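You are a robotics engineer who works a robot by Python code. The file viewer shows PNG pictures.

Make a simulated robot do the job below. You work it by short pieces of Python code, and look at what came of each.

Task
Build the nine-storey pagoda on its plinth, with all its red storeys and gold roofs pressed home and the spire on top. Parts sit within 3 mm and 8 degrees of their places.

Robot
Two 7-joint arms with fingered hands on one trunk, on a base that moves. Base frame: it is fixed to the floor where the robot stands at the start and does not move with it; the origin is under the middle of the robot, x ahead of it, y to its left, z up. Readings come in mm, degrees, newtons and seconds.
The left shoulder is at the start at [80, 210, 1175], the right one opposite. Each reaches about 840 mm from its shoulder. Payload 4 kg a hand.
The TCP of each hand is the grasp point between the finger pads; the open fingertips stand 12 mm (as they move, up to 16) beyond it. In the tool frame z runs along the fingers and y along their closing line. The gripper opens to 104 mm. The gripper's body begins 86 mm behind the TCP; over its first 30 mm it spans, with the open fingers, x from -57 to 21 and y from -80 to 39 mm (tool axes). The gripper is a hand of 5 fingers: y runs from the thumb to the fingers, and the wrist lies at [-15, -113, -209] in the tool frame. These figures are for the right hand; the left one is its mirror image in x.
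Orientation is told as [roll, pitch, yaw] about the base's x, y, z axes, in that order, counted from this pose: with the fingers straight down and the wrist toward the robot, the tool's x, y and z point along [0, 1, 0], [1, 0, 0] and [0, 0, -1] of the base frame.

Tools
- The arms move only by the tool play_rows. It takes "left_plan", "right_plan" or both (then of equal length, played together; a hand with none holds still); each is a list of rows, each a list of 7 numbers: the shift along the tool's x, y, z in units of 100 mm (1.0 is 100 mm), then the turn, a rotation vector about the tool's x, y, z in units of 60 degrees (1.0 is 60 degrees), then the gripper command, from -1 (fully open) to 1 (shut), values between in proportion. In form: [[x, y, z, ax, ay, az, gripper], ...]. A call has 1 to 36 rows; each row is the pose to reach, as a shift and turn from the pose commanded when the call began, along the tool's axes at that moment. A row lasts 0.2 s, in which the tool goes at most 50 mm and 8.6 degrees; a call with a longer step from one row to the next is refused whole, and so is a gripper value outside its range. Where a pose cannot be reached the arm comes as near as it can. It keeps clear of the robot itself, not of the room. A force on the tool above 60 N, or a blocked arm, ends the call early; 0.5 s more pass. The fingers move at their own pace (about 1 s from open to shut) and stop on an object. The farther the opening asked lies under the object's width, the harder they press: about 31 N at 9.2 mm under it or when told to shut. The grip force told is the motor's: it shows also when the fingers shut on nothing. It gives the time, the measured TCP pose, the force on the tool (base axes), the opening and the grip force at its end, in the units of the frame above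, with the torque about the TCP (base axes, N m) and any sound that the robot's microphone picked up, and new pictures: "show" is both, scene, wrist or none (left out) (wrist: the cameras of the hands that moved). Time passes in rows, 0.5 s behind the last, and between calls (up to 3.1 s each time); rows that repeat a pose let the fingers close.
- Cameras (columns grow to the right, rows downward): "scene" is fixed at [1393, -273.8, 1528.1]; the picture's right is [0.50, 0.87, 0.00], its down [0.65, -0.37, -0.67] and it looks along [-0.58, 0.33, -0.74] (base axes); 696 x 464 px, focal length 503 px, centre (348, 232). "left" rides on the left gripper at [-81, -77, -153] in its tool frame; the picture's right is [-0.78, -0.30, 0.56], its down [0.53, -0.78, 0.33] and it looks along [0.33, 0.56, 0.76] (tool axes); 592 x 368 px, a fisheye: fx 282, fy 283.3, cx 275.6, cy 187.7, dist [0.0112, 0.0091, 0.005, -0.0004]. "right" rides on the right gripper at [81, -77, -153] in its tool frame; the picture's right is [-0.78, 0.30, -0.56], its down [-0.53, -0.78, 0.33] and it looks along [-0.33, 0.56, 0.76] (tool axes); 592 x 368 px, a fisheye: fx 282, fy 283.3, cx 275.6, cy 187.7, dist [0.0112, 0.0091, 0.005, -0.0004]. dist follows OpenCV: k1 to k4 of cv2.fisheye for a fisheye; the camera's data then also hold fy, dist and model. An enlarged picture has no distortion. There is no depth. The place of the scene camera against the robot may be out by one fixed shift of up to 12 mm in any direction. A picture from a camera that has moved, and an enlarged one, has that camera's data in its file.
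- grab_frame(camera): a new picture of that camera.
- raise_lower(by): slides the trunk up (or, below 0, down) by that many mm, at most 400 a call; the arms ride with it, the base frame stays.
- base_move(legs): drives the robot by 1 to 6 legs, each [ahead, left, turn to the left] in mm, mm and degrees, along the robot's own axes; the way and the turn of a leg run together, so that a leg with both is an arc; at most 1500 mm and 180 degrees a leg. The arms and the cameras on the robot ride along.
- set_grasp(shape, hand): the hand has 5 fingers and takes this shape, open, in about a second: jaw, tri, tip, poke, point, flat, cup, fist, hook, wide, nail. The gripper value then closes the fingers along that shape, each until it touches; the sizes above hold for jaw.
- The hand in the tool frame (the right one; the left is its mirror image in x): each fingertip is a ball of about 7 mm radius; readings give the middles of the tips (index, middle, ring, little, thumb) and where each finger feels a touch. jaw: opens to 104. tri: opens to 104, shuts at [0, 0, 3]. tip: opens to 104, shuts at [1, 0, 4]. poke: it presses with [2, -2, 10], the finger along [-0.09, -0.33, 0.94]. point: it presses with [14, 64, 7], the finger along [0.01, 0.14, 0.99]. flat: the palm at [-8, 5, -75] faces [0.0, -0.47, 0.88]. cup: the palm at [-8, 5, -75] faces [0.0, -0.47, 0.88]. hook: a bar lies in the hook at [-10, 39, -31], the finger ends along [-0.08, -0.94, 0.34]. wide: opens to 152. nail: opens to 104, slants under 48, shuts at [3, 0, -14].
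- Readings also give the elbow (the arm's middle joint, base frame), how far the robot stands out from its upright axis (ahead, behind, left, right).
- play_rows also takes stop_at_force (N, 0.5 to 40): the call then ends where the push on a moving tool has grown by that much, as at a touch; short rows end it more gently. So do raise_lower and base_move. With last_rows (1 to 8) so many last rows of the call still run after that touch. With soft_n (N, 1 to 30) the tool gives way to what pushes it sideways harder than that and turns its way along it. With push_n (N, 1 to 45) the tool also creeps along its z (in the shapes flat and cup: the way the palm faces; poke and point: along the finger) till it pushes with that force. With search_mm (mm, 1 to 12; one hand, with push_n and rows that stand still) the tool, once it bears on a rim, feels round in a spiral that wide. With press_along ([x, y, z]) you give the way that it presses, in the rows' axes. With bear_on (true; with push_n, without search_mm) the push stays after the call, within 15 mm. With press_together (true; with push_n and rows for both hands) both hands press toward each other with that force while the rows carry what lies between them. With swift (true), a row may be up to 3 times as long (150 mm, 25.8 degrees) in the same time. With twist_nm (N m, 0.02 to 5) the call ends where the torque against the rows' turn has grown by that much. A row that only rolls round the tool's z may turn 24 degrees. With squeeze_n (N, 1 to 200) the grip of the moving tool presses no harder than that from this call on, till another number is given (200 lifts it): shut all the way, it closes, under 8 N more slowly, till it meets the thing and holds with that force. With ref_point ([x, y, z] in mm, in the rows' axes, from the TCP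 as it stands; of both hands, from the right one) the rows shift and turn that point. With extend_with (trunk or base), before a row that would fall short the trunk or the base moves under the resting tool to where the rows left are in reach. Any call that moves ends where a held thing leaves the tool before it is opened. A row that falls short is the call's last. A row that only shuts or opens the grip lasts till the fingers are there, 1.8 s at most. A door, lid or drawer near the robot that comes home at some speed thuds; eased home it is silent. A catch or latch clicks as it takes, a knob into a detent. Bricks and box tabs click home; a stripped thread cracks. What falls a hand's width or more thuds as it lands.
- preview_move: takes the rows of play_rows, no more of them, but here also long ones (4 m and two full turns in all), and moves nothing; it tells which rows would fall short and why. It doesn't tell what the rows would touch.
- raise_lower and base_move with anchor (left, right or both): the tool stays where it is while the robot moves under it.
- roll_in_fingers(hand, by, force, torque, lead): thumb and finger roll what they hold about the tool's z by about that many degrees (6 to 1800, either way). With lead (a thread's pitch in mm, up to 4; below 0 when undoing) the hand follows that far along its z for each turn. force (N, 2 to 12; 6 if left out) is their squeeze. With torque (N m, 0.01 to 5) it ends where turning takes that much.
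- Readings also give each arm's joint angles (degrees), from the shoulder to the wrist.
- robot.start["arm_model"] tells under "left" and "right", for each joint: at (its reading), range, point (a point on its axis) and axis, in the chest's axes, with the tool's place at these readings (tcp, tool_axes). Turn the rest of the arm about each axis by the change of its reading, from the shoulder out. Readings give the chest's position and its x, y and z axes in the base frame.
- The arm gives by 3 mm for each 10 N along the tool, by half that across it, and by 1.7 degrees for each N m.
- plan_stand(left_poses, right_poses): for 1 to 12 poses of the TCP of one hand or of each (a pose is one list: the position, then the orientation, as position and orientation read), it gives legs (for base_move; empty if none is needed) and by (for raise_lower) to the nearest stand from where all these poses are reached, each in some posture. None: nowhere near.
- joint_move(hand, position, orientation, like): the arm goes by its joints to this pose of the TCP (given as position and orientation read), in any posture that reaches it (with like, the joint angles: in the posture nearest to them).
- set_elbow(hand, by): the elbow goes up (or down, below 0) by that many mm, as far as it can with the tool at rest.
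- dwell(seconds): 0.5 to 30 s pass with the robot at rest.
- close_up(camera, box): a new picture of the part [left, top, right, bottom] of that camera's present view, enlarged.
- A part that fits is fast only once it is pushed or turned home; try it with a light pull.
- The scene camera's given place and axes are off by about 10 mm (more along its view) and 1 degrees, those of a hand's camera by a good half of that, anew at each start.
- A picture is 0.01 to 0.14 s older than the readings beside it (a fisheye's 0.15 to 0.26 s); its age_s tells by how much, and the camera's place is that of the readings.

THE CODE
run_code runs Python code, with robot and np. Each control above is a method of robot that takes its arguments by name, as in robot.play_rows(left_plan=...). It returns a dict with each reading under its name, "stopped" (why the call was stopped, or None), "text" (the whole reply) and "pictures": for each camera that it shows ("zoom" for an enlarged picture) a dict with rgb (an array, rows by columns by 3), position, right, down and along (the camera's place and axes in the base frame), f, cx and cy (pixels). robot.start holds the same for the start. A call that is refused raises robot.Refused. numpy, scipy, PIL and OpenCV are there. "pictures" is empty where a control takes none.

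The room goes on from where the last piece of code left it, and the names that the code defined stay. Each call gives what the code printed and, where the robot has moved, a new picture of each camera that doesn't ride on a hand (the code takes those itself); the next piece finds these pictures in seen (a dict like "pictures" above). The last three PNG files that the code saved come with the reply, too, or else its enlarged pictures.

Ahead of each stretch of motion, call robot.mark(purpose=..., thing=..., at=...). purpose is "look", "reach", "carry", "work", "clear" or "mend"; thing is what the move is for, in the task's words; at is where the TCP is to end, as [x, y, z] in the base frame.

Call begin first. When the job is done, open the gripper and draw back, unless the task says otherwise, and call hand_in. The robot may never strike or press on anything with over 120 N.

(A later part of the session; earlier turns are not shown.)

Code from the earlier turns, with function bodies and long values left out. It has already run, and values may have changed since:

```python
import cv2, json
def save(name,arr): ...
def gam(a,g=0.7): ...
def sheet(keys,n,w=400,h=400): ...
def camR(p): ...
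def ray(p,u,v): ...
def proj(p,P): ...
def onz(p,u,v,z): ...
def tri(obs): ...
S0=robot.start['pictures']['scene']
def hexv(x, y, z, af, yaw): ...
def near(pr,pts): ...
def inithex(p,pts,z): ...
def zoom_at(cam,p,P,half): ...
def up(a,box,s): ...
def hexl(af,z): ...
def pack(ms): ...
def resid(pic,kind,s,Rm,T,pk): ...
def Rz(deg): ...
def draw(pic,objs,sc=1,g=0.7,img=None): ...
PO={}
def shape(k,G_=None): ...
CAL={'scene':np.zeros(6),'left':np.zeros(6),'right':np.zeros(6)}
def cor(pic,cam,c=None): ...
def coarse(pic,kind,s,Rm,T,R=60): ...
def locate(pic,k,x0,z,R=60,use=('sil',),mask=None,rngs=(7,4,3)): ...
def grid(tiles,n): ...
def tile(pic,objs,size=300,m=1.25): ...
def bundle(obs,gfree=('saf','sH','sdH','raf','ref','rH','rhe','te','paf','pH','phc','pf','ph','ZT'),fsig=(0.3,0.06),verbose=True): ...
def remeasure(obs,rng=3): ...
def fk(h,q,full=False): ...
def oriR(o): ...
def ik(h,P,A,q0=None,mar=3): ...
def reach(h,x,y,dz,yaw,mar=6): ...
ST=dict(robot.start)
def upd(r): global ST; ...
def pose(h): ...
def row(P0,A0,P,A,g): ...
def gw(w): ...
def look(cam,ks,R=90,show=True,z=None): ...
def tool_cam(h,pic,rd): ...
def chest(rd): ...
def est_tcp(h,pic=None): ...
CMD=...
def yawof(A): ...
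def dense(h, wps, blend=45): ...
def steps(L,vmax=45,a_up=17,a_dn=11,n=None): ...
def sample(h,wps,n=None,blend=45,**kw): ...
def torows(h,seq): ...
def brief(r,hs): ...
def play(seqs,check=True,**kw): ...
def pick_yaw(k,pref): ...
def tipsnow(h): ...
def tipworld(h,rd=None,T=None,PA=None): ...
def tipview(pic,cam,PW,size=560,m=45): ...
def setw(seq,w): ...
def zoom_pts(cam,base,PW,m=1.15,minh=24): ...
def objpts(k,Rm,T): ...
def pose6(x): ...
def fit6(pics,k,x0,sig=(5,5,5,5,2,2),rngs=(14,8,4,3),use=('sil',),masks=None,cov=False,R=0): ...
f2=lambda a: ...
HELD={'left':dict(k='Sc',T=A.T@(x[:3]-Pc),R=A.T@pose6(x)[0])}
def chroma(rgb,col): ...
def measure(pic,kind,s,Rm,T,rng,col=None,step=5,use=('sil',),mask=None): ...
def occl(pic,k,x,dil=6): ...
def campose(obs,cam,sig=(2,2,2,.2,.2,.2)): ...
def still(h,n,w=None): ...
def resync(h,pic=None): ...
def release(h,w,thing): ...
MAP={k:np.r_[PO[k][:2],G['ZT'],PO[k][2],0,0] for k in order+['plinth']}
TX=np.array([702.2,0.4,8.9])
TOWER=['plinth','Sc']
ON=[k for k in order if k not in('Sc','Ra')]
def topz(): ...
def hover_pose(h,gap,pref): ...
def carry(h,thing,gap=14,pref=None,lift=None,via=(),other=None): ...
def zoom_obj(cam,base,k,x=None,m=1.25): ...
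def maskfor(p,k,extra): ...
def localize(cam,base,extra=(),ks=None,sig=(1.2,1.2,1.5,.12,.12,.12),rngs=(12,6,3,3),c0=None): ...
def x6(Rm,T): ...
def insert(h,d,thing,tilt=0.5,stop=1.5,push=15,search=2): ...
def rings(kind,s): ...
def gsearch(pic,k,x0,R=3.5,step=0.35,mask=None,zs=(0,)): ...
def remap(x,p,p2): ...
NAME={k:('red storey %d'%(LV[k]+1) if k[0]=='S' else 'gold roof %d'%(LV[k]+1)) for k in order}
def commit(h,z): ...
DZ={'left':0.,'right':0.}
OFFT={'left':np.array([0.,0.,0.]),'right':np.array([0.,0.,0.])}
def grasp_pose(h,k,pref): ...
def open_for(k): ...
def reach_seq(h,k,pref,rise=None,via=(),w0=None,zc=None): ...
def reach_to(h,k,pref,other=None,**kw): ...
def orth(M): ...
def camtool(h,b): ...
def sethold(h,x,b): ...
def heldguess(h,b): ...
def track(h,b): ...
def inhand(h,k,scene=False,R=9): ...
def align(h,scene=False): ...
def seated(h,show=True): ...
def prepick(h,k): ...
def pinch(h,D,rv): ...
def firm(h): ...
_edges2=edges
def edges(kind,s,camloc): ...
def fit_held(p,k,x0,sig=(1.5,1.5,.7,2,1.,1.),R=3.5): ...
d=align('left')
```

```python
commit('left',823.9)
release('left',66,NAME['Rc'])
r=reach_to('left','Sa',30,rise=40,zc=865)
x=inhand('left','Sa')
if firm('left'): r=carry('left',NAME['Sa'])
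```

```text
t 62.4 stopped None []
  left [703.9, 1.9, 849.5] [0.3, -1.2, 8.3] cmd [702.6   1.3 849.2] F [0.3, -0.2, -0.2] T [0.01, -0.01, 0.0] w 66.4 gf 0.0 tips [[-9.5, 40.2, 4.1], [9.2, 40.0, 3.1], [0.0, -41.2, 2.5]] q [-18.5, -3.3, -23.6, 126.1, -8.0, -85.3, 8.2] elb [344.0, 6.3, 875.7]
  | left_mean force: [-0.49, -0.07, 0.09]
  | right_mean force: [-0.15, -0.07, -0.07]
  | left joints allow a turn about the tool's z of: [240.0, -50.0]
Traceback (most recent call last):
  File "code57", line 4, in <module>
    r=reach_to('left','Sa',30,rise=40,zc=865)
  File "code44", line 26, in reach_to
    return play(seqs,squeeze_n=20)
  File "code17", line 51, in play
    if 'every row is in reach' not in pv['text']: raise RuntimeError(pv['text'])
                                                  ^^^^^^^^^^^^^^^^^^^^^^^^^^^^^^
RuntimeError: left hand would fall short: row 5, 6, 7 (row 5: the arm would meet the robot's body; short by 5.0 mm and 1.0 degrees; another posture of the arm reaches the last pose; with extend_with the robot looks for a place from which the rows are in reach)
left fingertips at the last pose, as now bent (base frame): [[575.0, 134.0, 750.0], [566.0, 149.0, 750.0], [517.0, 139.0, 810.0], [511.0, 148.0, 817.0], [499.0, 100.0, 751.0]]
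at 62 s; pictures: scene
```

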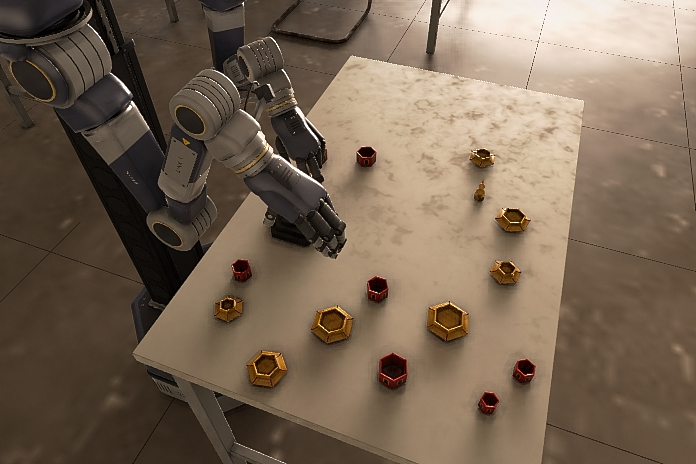

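```python
d=align('left')
```

```text
held [701.84, 1.78, 823.33, 9.34, 0.35, -0.21] {'n': [164], 'med': [0.39], 'sd': [0.18, 0.17, 0.33, 0.26, 0.35, 0.31], 'search': ([-0.7, 1.05, 0.0], np.float64(1.17))} slip [-0.68, 0.95, -0.68, 0.75, 1.11, 1.15]
cam corr [0.35, -1.07, 0.5, 0.0, -0.11, 0.01] sd [0.22, 0.22, 0.16] [('Rh', 112, 0.4), ('Sg', 140, 0.3), ('Rg', 152, 1.3), ('Se', 129, 0.2), ('Sf', 176, 0.2), ('Sh', 72, 0.3), ('Si', 72, 0.3), ('Rf', 109, 0.7), ('Ra', 78, 0.5)]
by map: dx,dy,gap,dyaw [-0.65, -0.54, -21.05, -0.42] tilt [0.26, -0.17] Pc-CMD [-0.17, 0.76, -0.82] rot [0.22, -0.07, 0.04]
at 62 s; pictures: a.png
```

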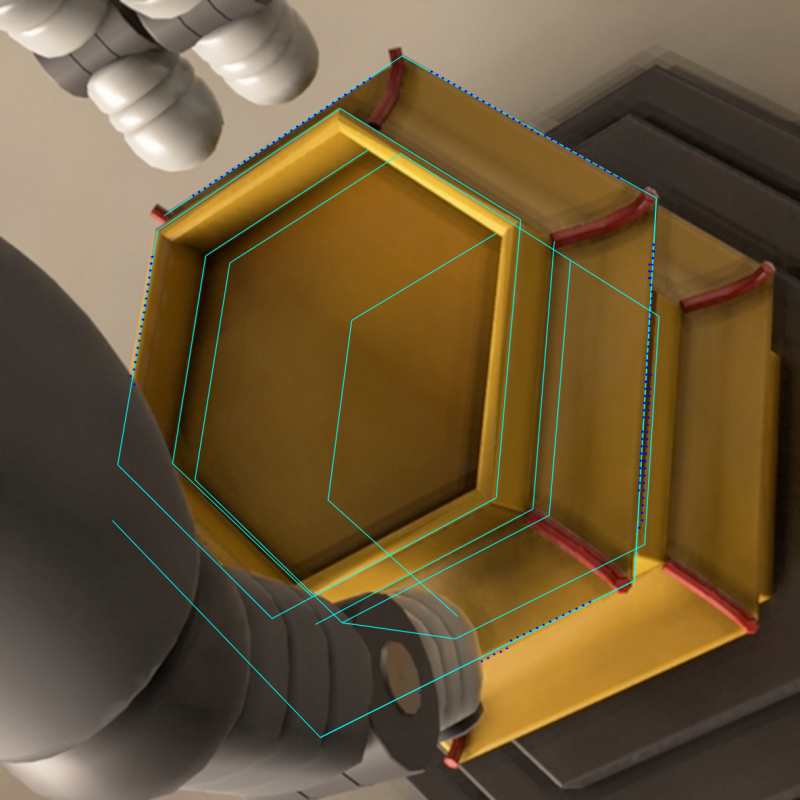

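```python
BASE=[np.array([451.8,-202.3]),39.5]
def rb(x,y,z): return np.r_[BASE[0]+Rz(BASE[1])[:2,:2]@[x,y],z]
def torb(P): return np.r_[Rz(BASE[1])[:2,:2].T@(np.array(P[:2])-BASE[0]),P[2]]
def pv(seqs):
    n=max(len(s) for s in seqs.values()); seqs={h:list(s)+[s[-1]]*(n-len(s)) for h,s in seqs.items()}
    return robot.preview_move(**{h+'_plan':torows(h,s) for h,s in seqs.items()})['text'].split('\n')[0][:260]
print(torb(CMD['left'][0]),torb(MAP['Sa'][:3]))
for via,zc in (([rb(330,120,880)],815),([rb(345,140,875)],810),([],820)):
    seq,Pg=reach_seq('left','Sa',30,rise=35,via=via,zc=zc); print(len(seq),pv({'left':seq})); print([torb(p).round().tolist() for p,a,w in seq])
```

```text
[323.   -2.4 849.2] [270.  196.  726.4]
13 every row is in reach
[[323.0, -2.0, 865.0], [324.0, 21.0, 882.0], [327.0, 63.0, 882.0], [326.0, 105.0, 877.0], [312.0, 142.0, 861.0], [291.0, 169.0, 838.0], [276.0, 189.0, 814.0], [270.0, 196.0, 789.0], [270.0, 196.0, 770.0], [270.0, 196.0, 759.0], [270.0, 196.0, 755.0], [270.0, 196.0, 755.0], [270.0, 196.0, 755.0]]
13 every row is in reach
[[323.0, -2.0, 866.0], [327.0, 23.0, 881.0], [334.0, 66.0, 880.0], [339.0, 110.0, 876.0], [328.0, 149.0, 861.0], [302.0, 172.0, 837.0], [280.0, 188.0, 814.0], [271.0, 196.0, 790.0], [270.0, 196.0, 770.0], [270.0, 196.0, 759.0], [270.0, 196.0, 755.0], [270.0, 196.0, 755.0], [270.0, 196.0, 755.0]]
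13 every row is in reach
[[323.0, -2.0, 864.0], [317.0, 19.0, 876.0], [307.0, 56.0, 865.0], [298.0, 93.0, 853.0], [288.0, 130.0, 841.0], [278.0, 165.0, 829.0], [272.0, 189.0, 810.0], [270.0, 196.0, 787.0], [270.0, 196.0, 769.0], [270.0, 196.0, 758.0], [270.0, 196.0, 755.0], [270.0, 196.0, 755.0], [270.0, 196.0, 755.0]]
at 62 s; pictures: scene
```

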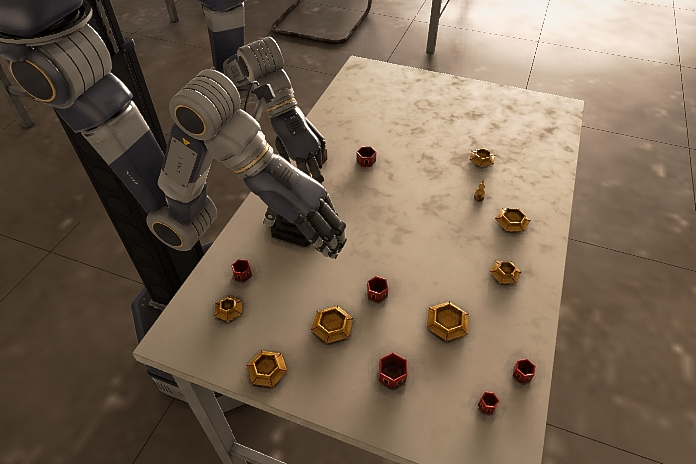

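```python
r=reach_to('left','Sa',30,rise=42,via=[rb(330,120,882)],zc=815)
x=inhand('left','Sa')
def carry_seq(h,gap=14,pref=None,lift=None,via=(),over=14):
    pref=pref if pref is not None else (9 if h=='left' else 69)
    hov,At=hover_pose(h,gap,pref); P,A,w=CMD[h]; zc=hov[2]+over
    wps=([([P[0],P[1],lift or zc],A,0)] if lift!=0 else [])+[(v,At,0) for v in via]+[([hov[0],hov[1],zc],At,0),(hov,At,0)]
    return setw(sample(h,wps,a_dn=8),0),hov
def held_clear(h,seq):
    # least vertical clearance of the held part's bottom over the tower while it overlaps it sideways
    k=HELD[h]['k']; s=shape(k)[1] if k!='spire' else {'af':22}; rad=s.get('ef',s['af'])/1.7; pts=[CMD[h][0]+CMD[h][1]@HELD[h]['T']]+[p+a@HELD[h]['T'] for p,a,w in seq]; m=1e9
    for a,b in zip(pts[:-1],pts[1:]):
        for t in np.linspace(0,1,8):
            c=a+(b-a)*t; dd=np.hypot(*(c[:2]-TX[:2]))-rad
            for t_ in TOWER:
                s2=shape(t_)[1]; r2=max(s2.get('ef',0),s2.get('pf',0),s2['af'])/1.7; m=min(m,max(dd-r2,c[2]-MAP[t_][2]-s2['H']))
    return round(m,1)
def carry(h,thing,other=None,**kw):
    seq,hov=carry_seq(h,**kw); cl=held_clear(h,seq); print('hover',hov,'clear',cl); assert cl>9
    robot.mark(purpose='carry',thing=thing,at=(hov-[0,0,kw.get('gap',14)+6]).tolist())
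    seqs={h:seq}
    if other: seqs.update(other(len(seq)))
    return play(seqs)
seq,hov=carry_seq('left',lift=815,via=[rb(330,130,895)]); print(pv({'left':seq}),held_clear('left',seq),hov)
```

```text
t 66.2 stopped None []
  left [535.6, 122.0, 753.4] [0.0, -0.4, 30.3] cmd [535.5 120.7 754.8] F [-0.3, 0.2, -0.3] T [-0.02, 0.0, 0.0] w 45.4 gf 20.3 tips [[-7.6, 28.8, 4.6], [8.9, 29.2, 4.2], [0.2, -31.5, 2.9]] q [-3.2, -43.0, 7.0, 127.8, 14.3, -48.6, -15.5] elb [203.7, -121.5, 969.9]
  | left_mean force: [0.24, 0.07, 0.11]
  | left_touch: [[-8.2, 24.5, 3.2], [8.7, 23.4, 4.2], -, -, [-0.1, -25.8, 2.6]]
  | right_mean force: [0.06, -0.18, 0.03]
  | left joints allow a turn about the tool's z of: [140.0, -20.0]
in hand Sa [535.49, 121.92, 726.51, -28.8, 0.28, 1.09] {'n': [134], 'med': [0.57], 'sd': [0.15, 0.2, 0.23, 0.49, 0.7, 0.71]} moved [0.03, 1.21, 0.13, 1.03, 0.28, 1.09] ([0.0, 1.0, 0.0], np.float64(1.23))
 tool T [0.21, -0.88, 25.91] Pc-CMD [0.76, 1.43, -2.38] rot [0.09, -0.31, 0.15]
every row is in reach 14.0 [703.1   0.3 883.9]
at 66 s; pictures: scene, b.png
```

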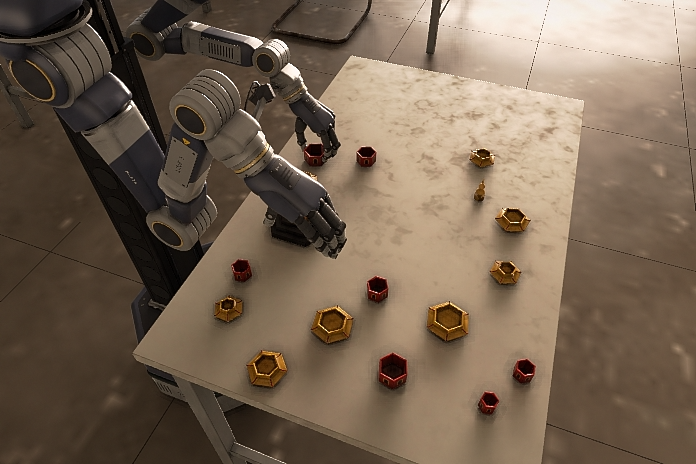

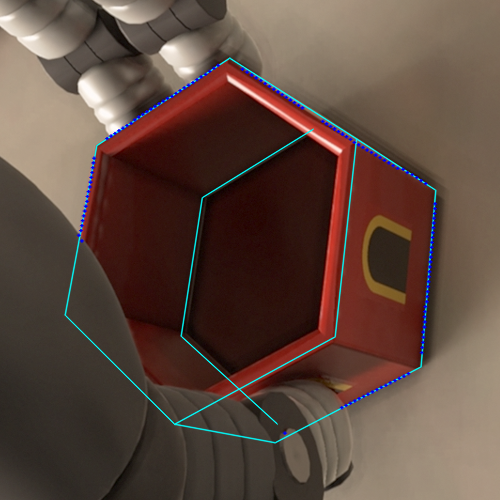

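```python
_edges3=edges
def edges(kind,s,camloc):
    E=_edges3(kind,s,camloc)
    if kind=='S' and np.linalg.norm(camloc)<260: E=[e if e[0]==e[2] else e[:6]+('aux',) for e in E]
    return E
x=inhand('left','Sa')
r=carry('left',NAME['Sa'],lift=815,via=[rb(330,130,895)])
```

```text
in hand Sa [535.59, 121.9, 726.5, -29.22, 0.21, 0.81] {'n': [118], 'med': [0.37], 'sd': [0.16, 0.19, 0.23, 0.53, 0.71, 0.75]} moved [0.14, 1.19, 0.13, 0.61, 0.21, 0.81] ([0.0, 1.0, 0.0], np.float64(1.21))
 tool T [0.14, -0.8, 25.91] Pc-CMD [0.76, 1.43, -2.38] rot [0.09, -0.31, 0.15]
hover [703.    0.4 883.9] clear 14.0
t 68.8 stopped None []
  left [703.4, -0.8, 882.8] [0.2, -0.1, 8.4] cmd [703.    0.4 883.9] F [0.7, 0.0, -0.5] T [-0.04, -0.01, -0.04] w 41.8 gf 19.9 tips [[-8.5, 27.9, 3.8], [7.6, 27.6, 4.5], [0.2, -31.5, 2.9]] q [-30.9, 4.4, -12.4, 128.5, -6.8, -96.3, 9.5] elb [382.3, 13.2, 874.5]
  | left_touch: [[-8.7, 23.4, 4.3], [7.8, 23.9, 3.7], -, -, [-0.9, -27.4, 2.7]]
  | left joints allow a turn about the tool's z of: [240.0, -40.0]
at 69 s; pictures: scene, b.png
```

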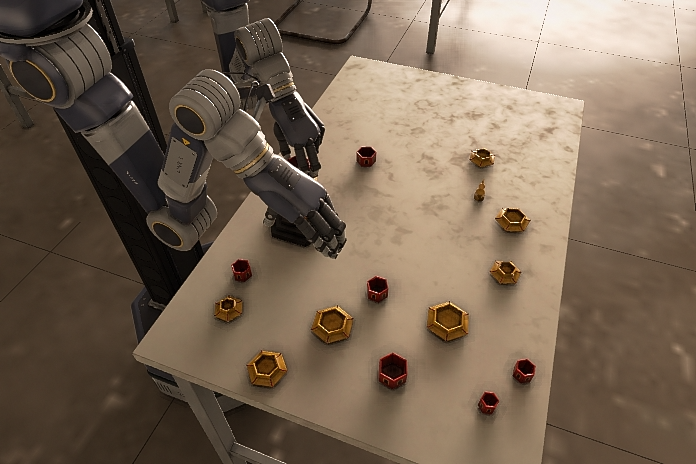

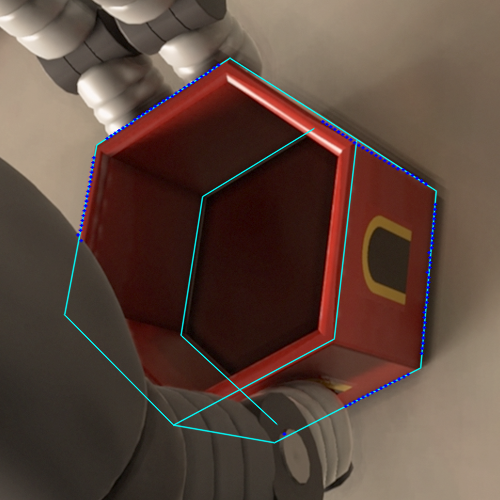

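```python
d=align('left')
```

```text
held [703.68, -0.25, 854.45, -51.05, -0.37, 0.73] {'n': [154], 'med': [0.26], 'sd': [0.13, 0.14, 0.26, 0.39, 0.32, 0.37], 'search': ([0.7, 0.0, 0.0], np.float64(1.3))} slip [0.67, 0.17, 0.4, -0.03, -1.1, -0.24]
cam corr [-2.46, -1.01, -2.73, 0.07, 0.01, -0.08] sd [0.17, 0.19, 0.15] [('Rh', 113, 0.4), ('Sg', 133, 0.3), ('Rg', 156, 1.2), ('Se', 121, 0.1), ('Ri', 136, 1.1), ('Sf', 176, 0.4), ('Sh', 69, 0.4), ('Si', 67, 0.3), ('Rf', 126, 0.7), ('Ra', 78, 0.2), ('Rc', 83, 1.4)]
by map: dx,dy,gap,dyaw [-1.18, 0.05, 14.25, -0.04] tilt [-0.31, 0.82] Pc-CMD [0.81, -0.91, -3.93] rot [0.21, -0.02, 0.08]
at 69 s; pictures: a.png
```

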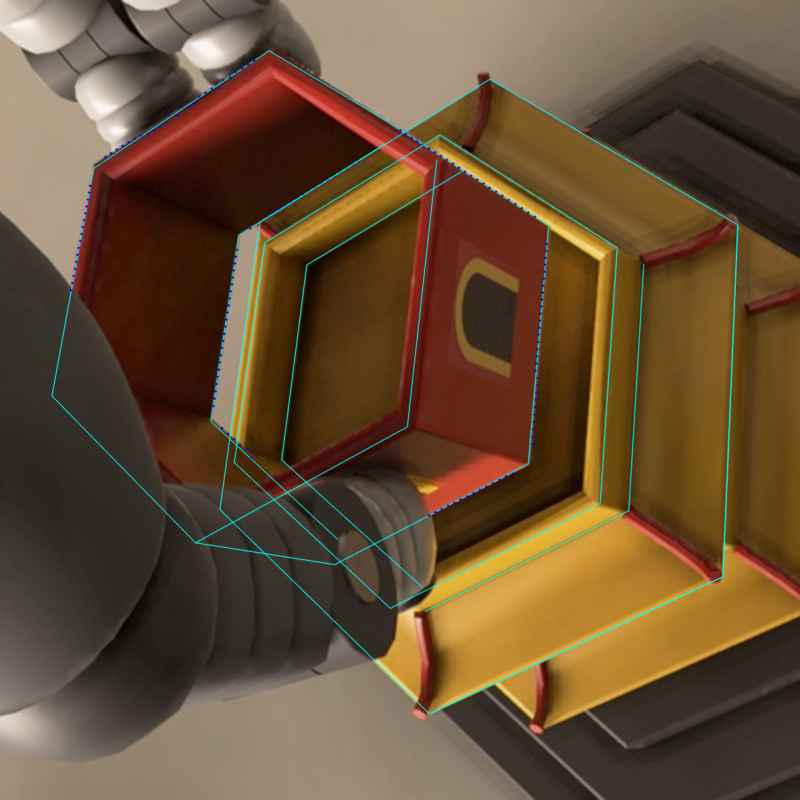

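```python
r=insert('left',d,NAME['Sa'],tilt=0.3)
```

```text
t 70.0 stopped None []
  left [701.5, -0.7, 871.5] [0.1, -0.1, 8.4] cmd [701.7   0.4 871.1] F [0.1, 0.6, -0.5] T [-0.01, 0.0, -0.04] w 41.8 gf 20.1 tips [[-8.5, 27.9, 3.8], [7.6, 27.6, 4.5], [0.2, -31.5, 2.9]] q [-30.7, 1.6, -12.4, 127.8, -7.1, -92.7, 9.4] elb [366.9, 7.8, 871.7]
  | left_touch: [[-8.8, 23.1, 4.0], [8.0, 22.9, 3.9], -, -, [0.2, -27.1, 3.1]]
  | left joints allow a turn about the tool's z of: [240.0, -50.0]
t 72.0 stopped stopped in row 1 (left hand): it sank and bears again, or is held from two sides; the commanded pose is now the measured one [('heard', 'snap')]
  left [701.9, 0.8, 864.5] [-0.4, 0.0, 8.4] cmd [701.7   0.4 871.1] F [-1.9, -1.2, 2.2] T [0.0, 0.03, 0.02] w 40.6 gf 20.0 tips [[-9.5, 26.4, 4.8], [9.7, 27.5, 4.2], [-0.1, -32.7, 3.2]] q [-30.2, 0.4, -12.0, 127.0, -6.3, -90.8, 8.9] elb [358.5, 9.2, 875.3]
  | left_mean force: [-0.91, 0.28, 6.15]
  | left_touch: [[-9.0, 23.3, 3.8], [9.5, 22.5, 3.7], -, -, [0.1, -27.0, 2.7]]
  | right_mean force: [-0.08, -0.04, 0.14]
  | left joints allow a turn about the tool's z of: [240.0, -50.0]
  | the left tool went since the first touch: [0.3, 0.4, 0.0]
  | heard: snap
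  | stopped in row 1 (left hand): it sank and bears again, or is held from two sides; the commanded pose is now the measured one
sank 7.0
at 72 s; pictures: scene
```

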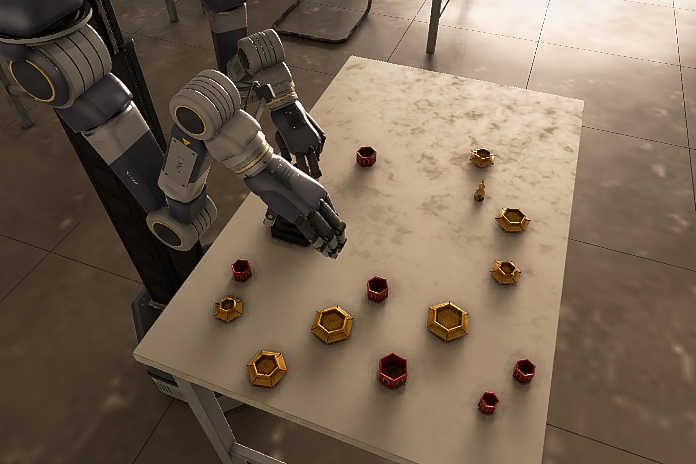

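```python
x3=seated('left')
for k in ON+['spire']: print(k,torb(np.r_[PO[k][:2],0]).round()[:2],round((PO[k][2]-39.5+30)%60-30))
```

```text
cam corr [-0.79, -1.4, 1.25, 0.45, -0.25, -0.04] sd [0.15, 0.18, 0.15] [('Rh', 115, 0.4), ('Sg', 139, 0.3), ('Rg', 155, 1.1), ('Se', 128, 0.1), ('Ri', 141, 1.3), ('Sf', 178, 0.2), ('Sh', 72, 0.3), ('Si', 71, 0.3), ('Rf', 114, 0.6), ('Ra', 82, 0.3), ('Rc', 53, 0.5)]
seated free [701.7, 0.02, 837.19, 8.76, 0.17, 0.5] [0.54] | on axis z 836.47 [1.35] depth 7.51 | TCP [701.65, -0.25, 863.36]
Rh [ 681. -146.] 10
Sg [ 616. -280.] 18
Rg [ 485. -228.] 8
Sb [389. 234.] -10
Rd [755. 154.] -14
Se [ 538. -129.] 27
Ri [ 412. -349.] -18
Sf [ 272. -181.] -19
Rb [653. 338.] 3
Sh [ 825. -201.] 0
Re [763.   4.] -11
Si [ 778. -278.] -17
Rf [ 289. -265.] 27
spire [673. 200.] 20
at 72 s; pictures: c.png
```

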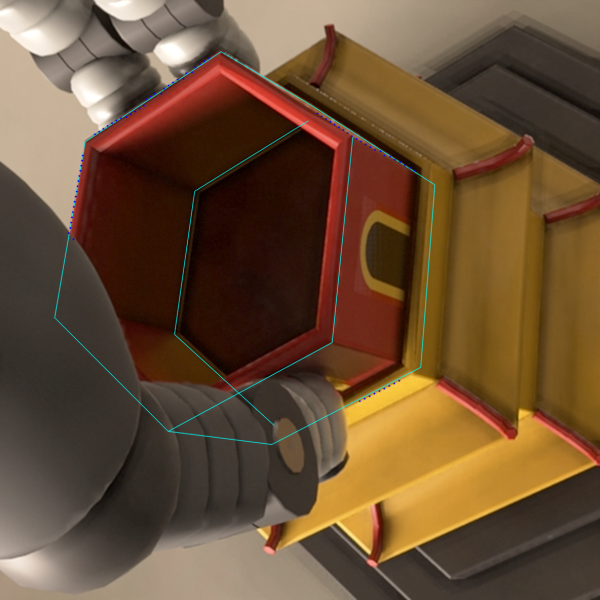

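```python
commit('left',836.1)
release('left',62,NAME['Sa'])
def trunk(by,purpose,thing,h):
    robot.mark(purpose=purpose,thing=thing,at=(CMD[h][0]+[0,0,by]).tolist())
    z0=ST['chest position'][2]; r=upd(robot.raise_lower(by=float(by)))
    for h_ in CMD: CMD[h_][0]=CMD[h_][0]+[0,0,by]
    brief(r,['left','right']); print('chest',r['chest position'],r['trunk travel left (down, up)']); return r
trunk(70,'clear',NAME['Sa'],'left')
Pg,Ag=grasp_pose('right','Rh',45)
robot.mark(purpose='reach',thing=NAME['Rh'],at=Pg.tolist())
r=upd(robot.set_grasp(shape='tri',hand='right')); CMD['right'][2]=102
def wait_seq(h,k,pref,n=None,dz=75,via=()):
    Pg,Ag=grasp_pose(h,k,pref); w=CMD[h][2]; wo=open_for(k)
    if abs(wo-w)<3.5: wo=w
    s=sample(h,[(v,Ag,0) for v in via]+[(Pg+[0,0,dz],Ag,0)])
    return setw(s,wo)
sl=wait_seq('left','Sb',30,via=[rb(345,110,925)])
DZ['right']=1.5
r=reach_to('right','Rh',45,other={'left':sl})
```

```text
t 73.5 stopped None []
  left [701.8, 0.9, 862.4] [-0.3, 0.1, 8.5] cmd [701.7  -0.1 863.2] F [-0.3, 0.4, -0.1] T [0.01, -0.03, 0.02] w 60.9 gf 0.0 tips [[-8.9, 38.1, 4.2], [9.3, 37.9, 4.3], [-0.7, -38.3, 2.6]] q [-30.2, 0.2, -12.0, 126.9, -6.5, -90.5, 8.9] elb [357.9, 10.0, 873.6]
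  | left_mean force: [-0.62, -0.25, 1.1]
  | right_mean force: [0.22, 0.14, -0.07]
  | left joints allow a turn about the tool's z of: [240.0, -50.0]
t 74.9 stopped None []
  left [702.2, 1.1, 931.0] [-0.2, 0.0, 8.3] cmd [701.7  -0.1 933.2] F [-0.9, -0.1, -0.7] T [-0.02, 0.0, 0.02] w 60.9 gf 0.0 tips [[-8.9, 38.1, 4.2], [9.3, 37.9, 4.3], [-0.7, -38.3, 2.6]] q [-26.7, 0.2, -15.5, 126.9, -6.5, -90.5, 9.0] elb [359.8, 8.7, 946.6]
  right [921.6, -89.5, 1029.3] [0.1, 0.0, 39.4] cmd [ 920.9  -89.9 1030.7] F [-0.4, 0.0, 0.3] T [-0.03, -0.01, 0.01] w 103.7 gf 0.1 tips [[5.9, 58.7, 3.2], [-10.9, 59.0, 3.6], [-0.3, -59.7, 2.2]] q [-1.0, 26.4, 5.5, 124.9, 0.4, -114.3, -4.4] elb [732.3, -237.6, 967.4]
chest [452.8, -203.7, 1245.4] [-620.0, 220.0]
t 79.4 stopped None []
  right [1070.5, 118.1, 766.7] [0.0, 0.1, 49.6] cmd [1070.3  118.4  766.8] F [0.7, 0.0, 0.0] T [-0.03, 0.0, 0.02] w 62.8 gf 0.1 tips [[9.3, 38.2, 4.0], [-9.2, 38.8, 4.3], [0.1, -38.6, 2.5]] q [-4.1, 44.2, 2.2, 34.6, 4.9, -42.2, -10.5] elb [781.8, -180.3, 1015.1]
  left [603.5, 227.8, 828.6] [0.1, -0.1, 29.1] cmd [602.6 225.5 828.8] F [-0.9, 0.3, -0.3] T [-0.01, -0.03, 0.0] w 58.1 gf 0.2 tips [[-8.1, 36.2, 3.9], [8.9, 36.9, 3.7], [0.2, -36.5, 2.5]] q [-6.8, -12.3, 19.9, 113.7, 18.4, -67.6, -23.5] elb [312.7, -40.7, 957.6]
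  | left joints allow a turn about the tool's z of: [70.0, -110.0]
  | right joints allow a turn about the tool's z of: [60.0, -30.0]
at 79 s; pictures: scene
```

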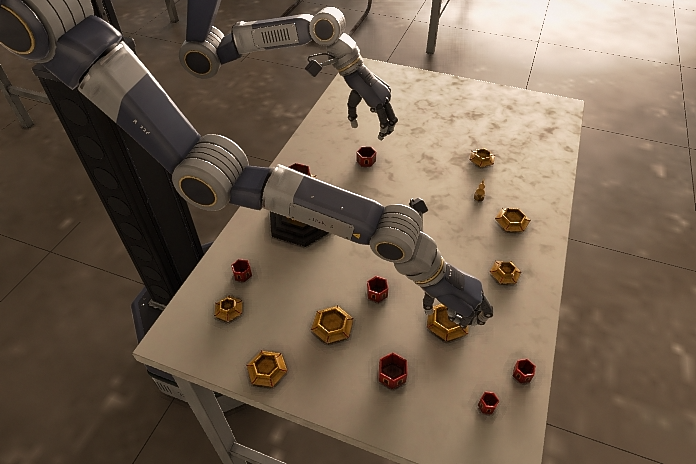

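```python
D,rv=prepick('right','Rh'); print(np.degrees(rv))
b=robot.grab_frame(camera='right')['pictures']['right']
c,obs,zs_=localize('right',b,ks=ON+['Rh'],sig=(1.5,1.5,1.5,.15,.15,.15))
PW=tipworld('right',T=tipsnow('right'),PA=CMD['right'][:2])[[0,1,4]]
zh=zoom_pts('right',b,np.vstack([objpts('Rh',*pose6(MAP['Rh'])),PW]),m=1.2); zs=zoom_pts('scene',S0,np.vstack([objpts('Rh',*pose6(MAP['Rh'])),PW]),m=1.3)
im=np.zeros((592,592+696,3),np.uint8); im[:,:592]=gam(zh['rgb']); im[:464,592:]=gam(zs['rgb']); save('a.png',im)
def towerview(n=4,name='c.png',sc=2):
    ks=TOWER[-n:]; z=zoom_pts('scene',S0,np.vstack([objpts(t,*pose6(MAP[t])) for t in ks]),m=1.1); p=cor(z,'scene')
    im0=cv2.resize(gam(z['rgb']),None,fx=sc,fy=sc,interpolation=cv2.INTER_CUBIC); im=im0.copy()
    for t in ks:
        kind,s=shape(t); Rm,T=pose6(MAP[t]); pr={k:(proj(p,T+v@Rm.T)+0.5)*sc-0.5 for k,v in rings(kind,s).items()}
        for e in edges(kind,s,Rm.T@(p['position']-T)):
            if e[0] in('eb','cb') or t==TOWER[-1] and e[0]=='top': cv2.line(im,tuple((pr[e[0]][e[1]]*16).astype(int).tolist()),tuple((pr[e[2]][e[3]]*16).astype(int).tolist()),(0,255,255),1,cv2.LINE_AA,4)
    W=im.shape[1]; save(name,np.hstack([im0[:,W//4:3*W//4],im[:,W//4:3*W//4]])); return z
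zt=towerview(6)
```

```text
cam corr [0.56, -0.0, 2.43, 0.05, -0.01, 0.07] sd [0.42, 0.51, 0.3] [('Re', 145, 0.5), ('Rh', 123, 0.2)]
roof [1070.28, 118.42, 726.38, -10.68, 0.0, -0.01] [0.15] to go [-2.55, -1.13, -12.88] Pc-CMD [0.62, 0.8, 0.42] rot [-0.06, 0.0, 0.16] tips [[9.1, 37.8, 4.8], [-8.7, 38.6, 3.8], [-0.7, -39.5, 2.8]]
[ 0.1 -0.  -0.2]
cam corr [0.53, -0.03, 2.44, 0.06, -0.01, 0.07] sd [0.42, 0.51, 0.3] [('Re', 145, 0.5), ('Rh', 123, 0.2)]
at 79 s; pictures: scene, b.png, a.png, c.png
```

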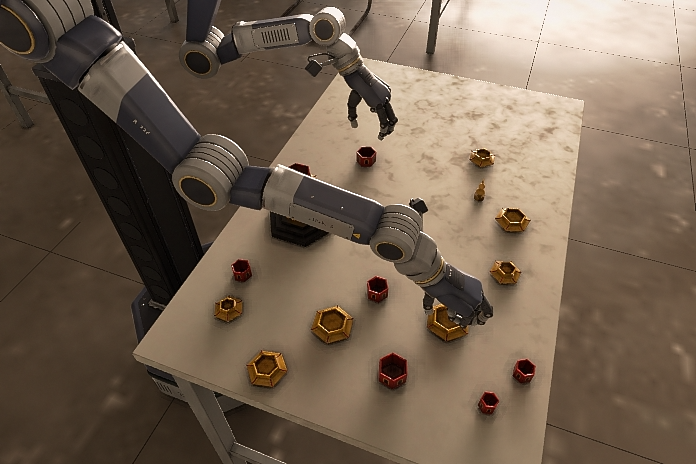

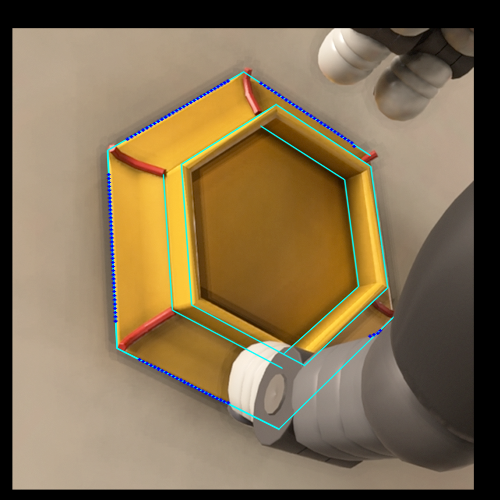

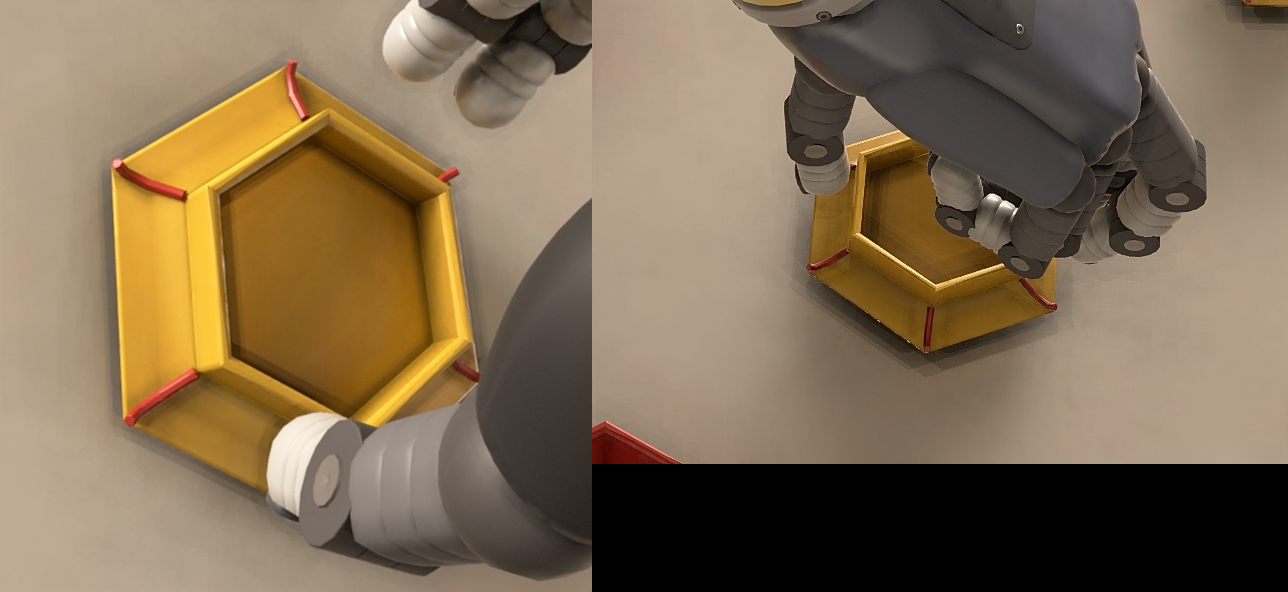

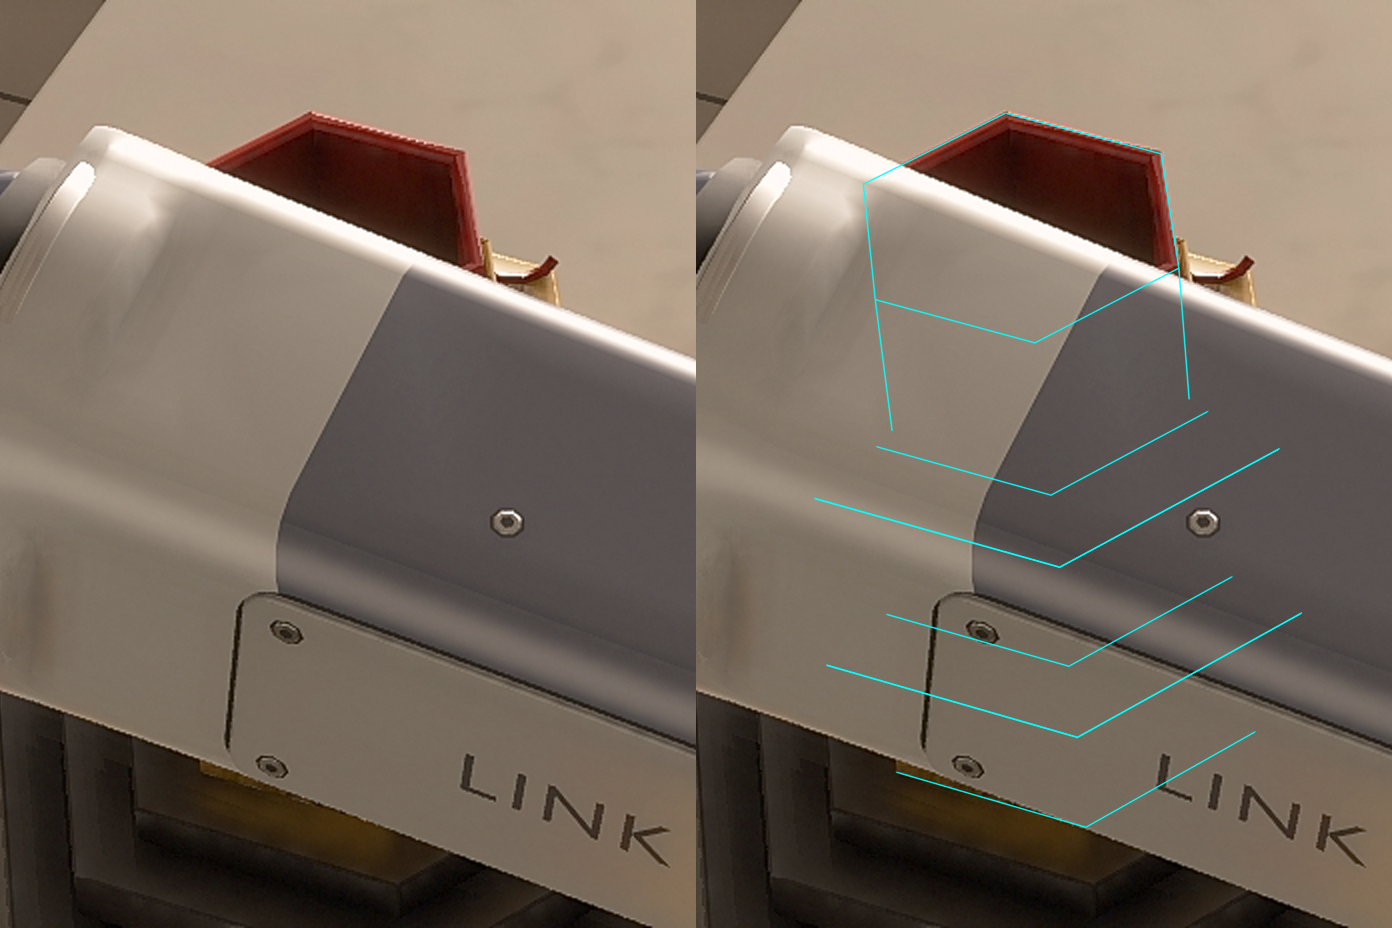

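```python
ph=cor(zh,'right',CAL['right']+c); ps=cor(zs,'scene'); Pc,A=camtool('right',b); Pc=Pc+ph['position']-cor(zh,'right')['position']; C0=MAP['Rh'][:3]; print('Pc',Pc)
Pt,e=tri([(ph,305,463),(ps,230,171)]); print('thumb',Pt,e,'rel roof',f2(A.T@(Pt-C0)),'rel Pc',f2(A.T@(Pt-Pc)))
for nm,a in (('index',(415,48)),('middle',(489,93))):
    for z_ in (764,761,758,755): print(nm,z_,'rel roof',f2(A.T@(onz(ph,*a,z_)-C0)),'rel Pc',f2(A.T@(onz(ph,*a,z_)-Pc)))
```

```text
Pc [1072.8  119.6  765.6]
thumb [1046.9   90.3  756.5] [0.5, 0.5] rel roof [-0.48, -36.58, -30.14] rel Pc [0.72, -39.09, 9.13]
index 764 rel roof [10.44, 35.7, -37.66] rel Pc [11.64, 33.19, 1.61]
index 761 rel roof [9.09, 37.9, -34.66] rel Pc [10.29, 35.39, 4.6]
index 758 rel roof [7.74, 40.1, -31.66] rel Pc [8.94, 37.59, 7.6]
index 755 rel roof [6.39, 42.3, -28.66] rel Pc [7.59, 39.78, 10.6]
middle 764 rel roof [-6.99, 36.94, -37.65] rel Pc [-5.79, 34.42, 1.62]
middle 761 rel roof [-8.67, 39.16, -34.65] rel Pc [-7.48, 36.65, 4.61]
middle 758 rel roof [-10.36, 41.38, -31.65] rel Pc [-9.16, 38.87, 7.61]
middle 755 rel roof [-12.04, 43.6, -28.65] rel Pc [-10.84, 41.09, 10.61]
at 79 s; pictures: none, as the robot has not moved
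```

```python
DZ['right']=1.2; OFFT['right']=np.array([0,1.5,0.])
D,rv=prepick('right','Rh')
r=pinch('right',D,rv)
x=inhand('right','Rh')
if firm('right'):
    seq,hov=carry_seq('right',lift=830,via=[rb(450,-50,915)]); print(pv({'right':seq}),held_clear('right',seq),hov,[torb(p).round().tolist() for p,a,w in seq])
```

```text
cam corr [0.53, -0.01, 2.44, 0.05, -0.01, 0.07] sd [0.42, 0.5, 0.3] [('Re', 145, 0.4), ('Rh', 123, 0.2)]
roof [1070.27, 118.43, 726.38, -10.68, 0.0, -0.01] [0.14] to go [-1.57, -0.01, -13.16] Pc-CMD [0.62, 0.8, 0.42] rot [-0.06, 0.0, 0.16] tips [[9.1, 37.8, 4.8], [-8.7, 38.6, 3.8], [-0.7, -39.5, 2.8]]
t 81.9 stopped None []
  right [1068.2, 118.2, 752.7] [0.0, 0.1, 49.6] cmd [1068.7  118.4  753.6] F [-0.2, -0.7, 0.8] T [0.0, -0.02, 0.02] w 44.1 gf 19.9 tips [[9.1, 29.3, 4.2], [-7.6, 29.8, 3.9], [0.2, -31.0, 3.0]] q [-4.3, 44.5, 2.2, 31.4, 5.0, -39.3, -10.6] elb [787.2, -177.9, 1019.7]
  | left_mean force: [0.1, -0.21, 0.42]
  | right_mean force: [0.1, 0.17, -0.14]
  | right_touch: [[8.9, 25.6, 4.9], [-7.6, 25.3, 4.0], -, -, [0.3, -25.9, 3.7]]
  | right joints allow a turn about the tool's z of: [50.0, -30.0]
in hand Rh [1071.78, 118.15, 725.64, -10.49, 0.36, 0.81] {'n': [103], 'med': [0.1], 'sd': [0.32, 0.14, 0.44, 0.36, 0.5, 0.44]} moved [1.51, -0.28, -0.73, 0.2, 0.36, 0.82] ([2.0, -1.0, 0.0], np.float64(1.11))
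 tool T [-1.29, 1.1, 27.27] Pc-CMD [1.39, -0.17, -0.71] rot [-0.22, 0.04, 0.37]
every row is in reach 14.0 [700.6  -0.2 906.9] [[680.0, -145.0, 769.0], [679.0, -145.0, 801.0], [659.0, -136.0, 835.0], [623.0, -121.0, 851.0], [586.0, -106.0, 865.0], [550.0, -91.0, 878.0], [513.0, -76.0, 892.0], [476.0, -61.0, 905.0], [438.0, -46.0, 914.0], [400.0, -31.0, 917.0], [368.0, -20.0, 919.0], [344.0, -11.0, 919.0], [326.0, -4.0, 918.0], [321.0, -2.0, 911.0], [321.0, -2.0, 907.0]]
at 82 s; pictures: scene, b.png
```

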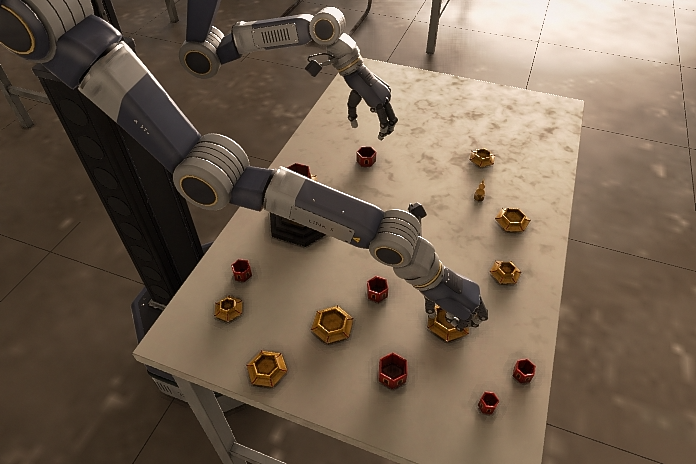

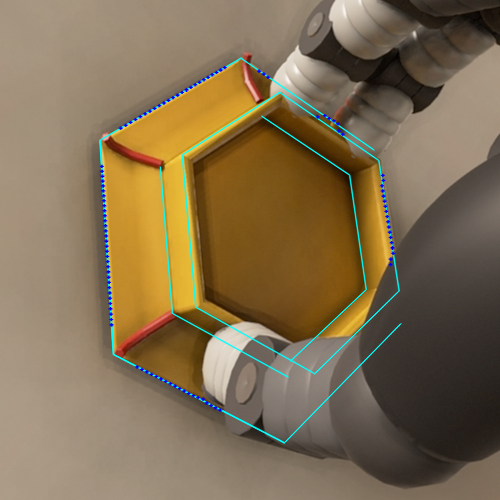

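```python
r=carry('right',NAME['Rh'],lift=830,via=[rb(450,-50,915)])
```

```text
hover [700.6  -0.2 906.9] clear 14.0
t 85.2 stopped None []
  right [698.6, -0.5, 907.2] [-0.1, 0.4, 69.1] cmd [700.6  -0.2 906.9] F [0.0, 0.4, -0.9] T [-0.02, -0.02, -0.01] w 43.8 gf 20.1 tips [[9.1, 29.3, 4.2], [-9.8, 28.3, 3.8], [1.2, -30.9, 2.7]] q [-25.9, -4.6, -16.2, 125.1, -8.6, -84.5, 10.2] elb [633.6, -358.6, 943.8]
  | right_touch: [[9.7, 24.1, 3.6], [-9.4, 24.8, 4.0], -, -, [1.0, -27.4, 2.8]]
  | right joints allow a turn about the tool's z of: [50.0, -240.0]
at 85 s; pictures: scene
```

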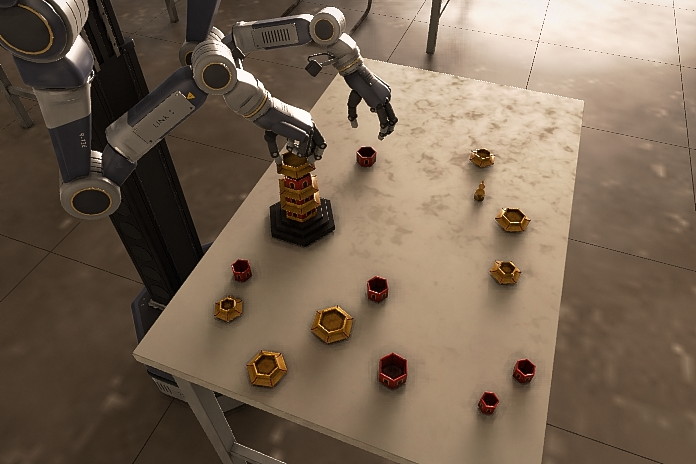

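```python
d=align('right',scene=True)
```

```text
held [700.73, -0.77, 881.63, 8.73, 0.19, 0.57] {'n': [172], 'med': [0.08], 'sd': [0.2, 0.15, 0.32, 0.24, 0.39, 0.29], 'search': ([0.0, -0.35, 0.0], np.float64(1.17))} slip [-0.67, -0.19, 0.62, -0.3, 0.32, -0.37]
cam corr [1.92, -0.53, -1.58, 0.04, -0.17, 0.01] sd [0.3, 0.22, 0.14] [('Rg', 123, 0.9), ('Sb', 176, 0.3), ('Rd', 85, 0.5), ('Rb', 87, 0.5), ('Rc', 55, 2.3), ('Sa', 17, 1.0)]
by map: dx,dy,gap,dyaw [0.24, 1.45, 18.73, 0.25] tilt [0.19, 0.41] Pc-CMD [-0.78, -0.81, 1.38] rot [-0.36, 0.03, 0.13]
at 85 s; pictures: a.png
```

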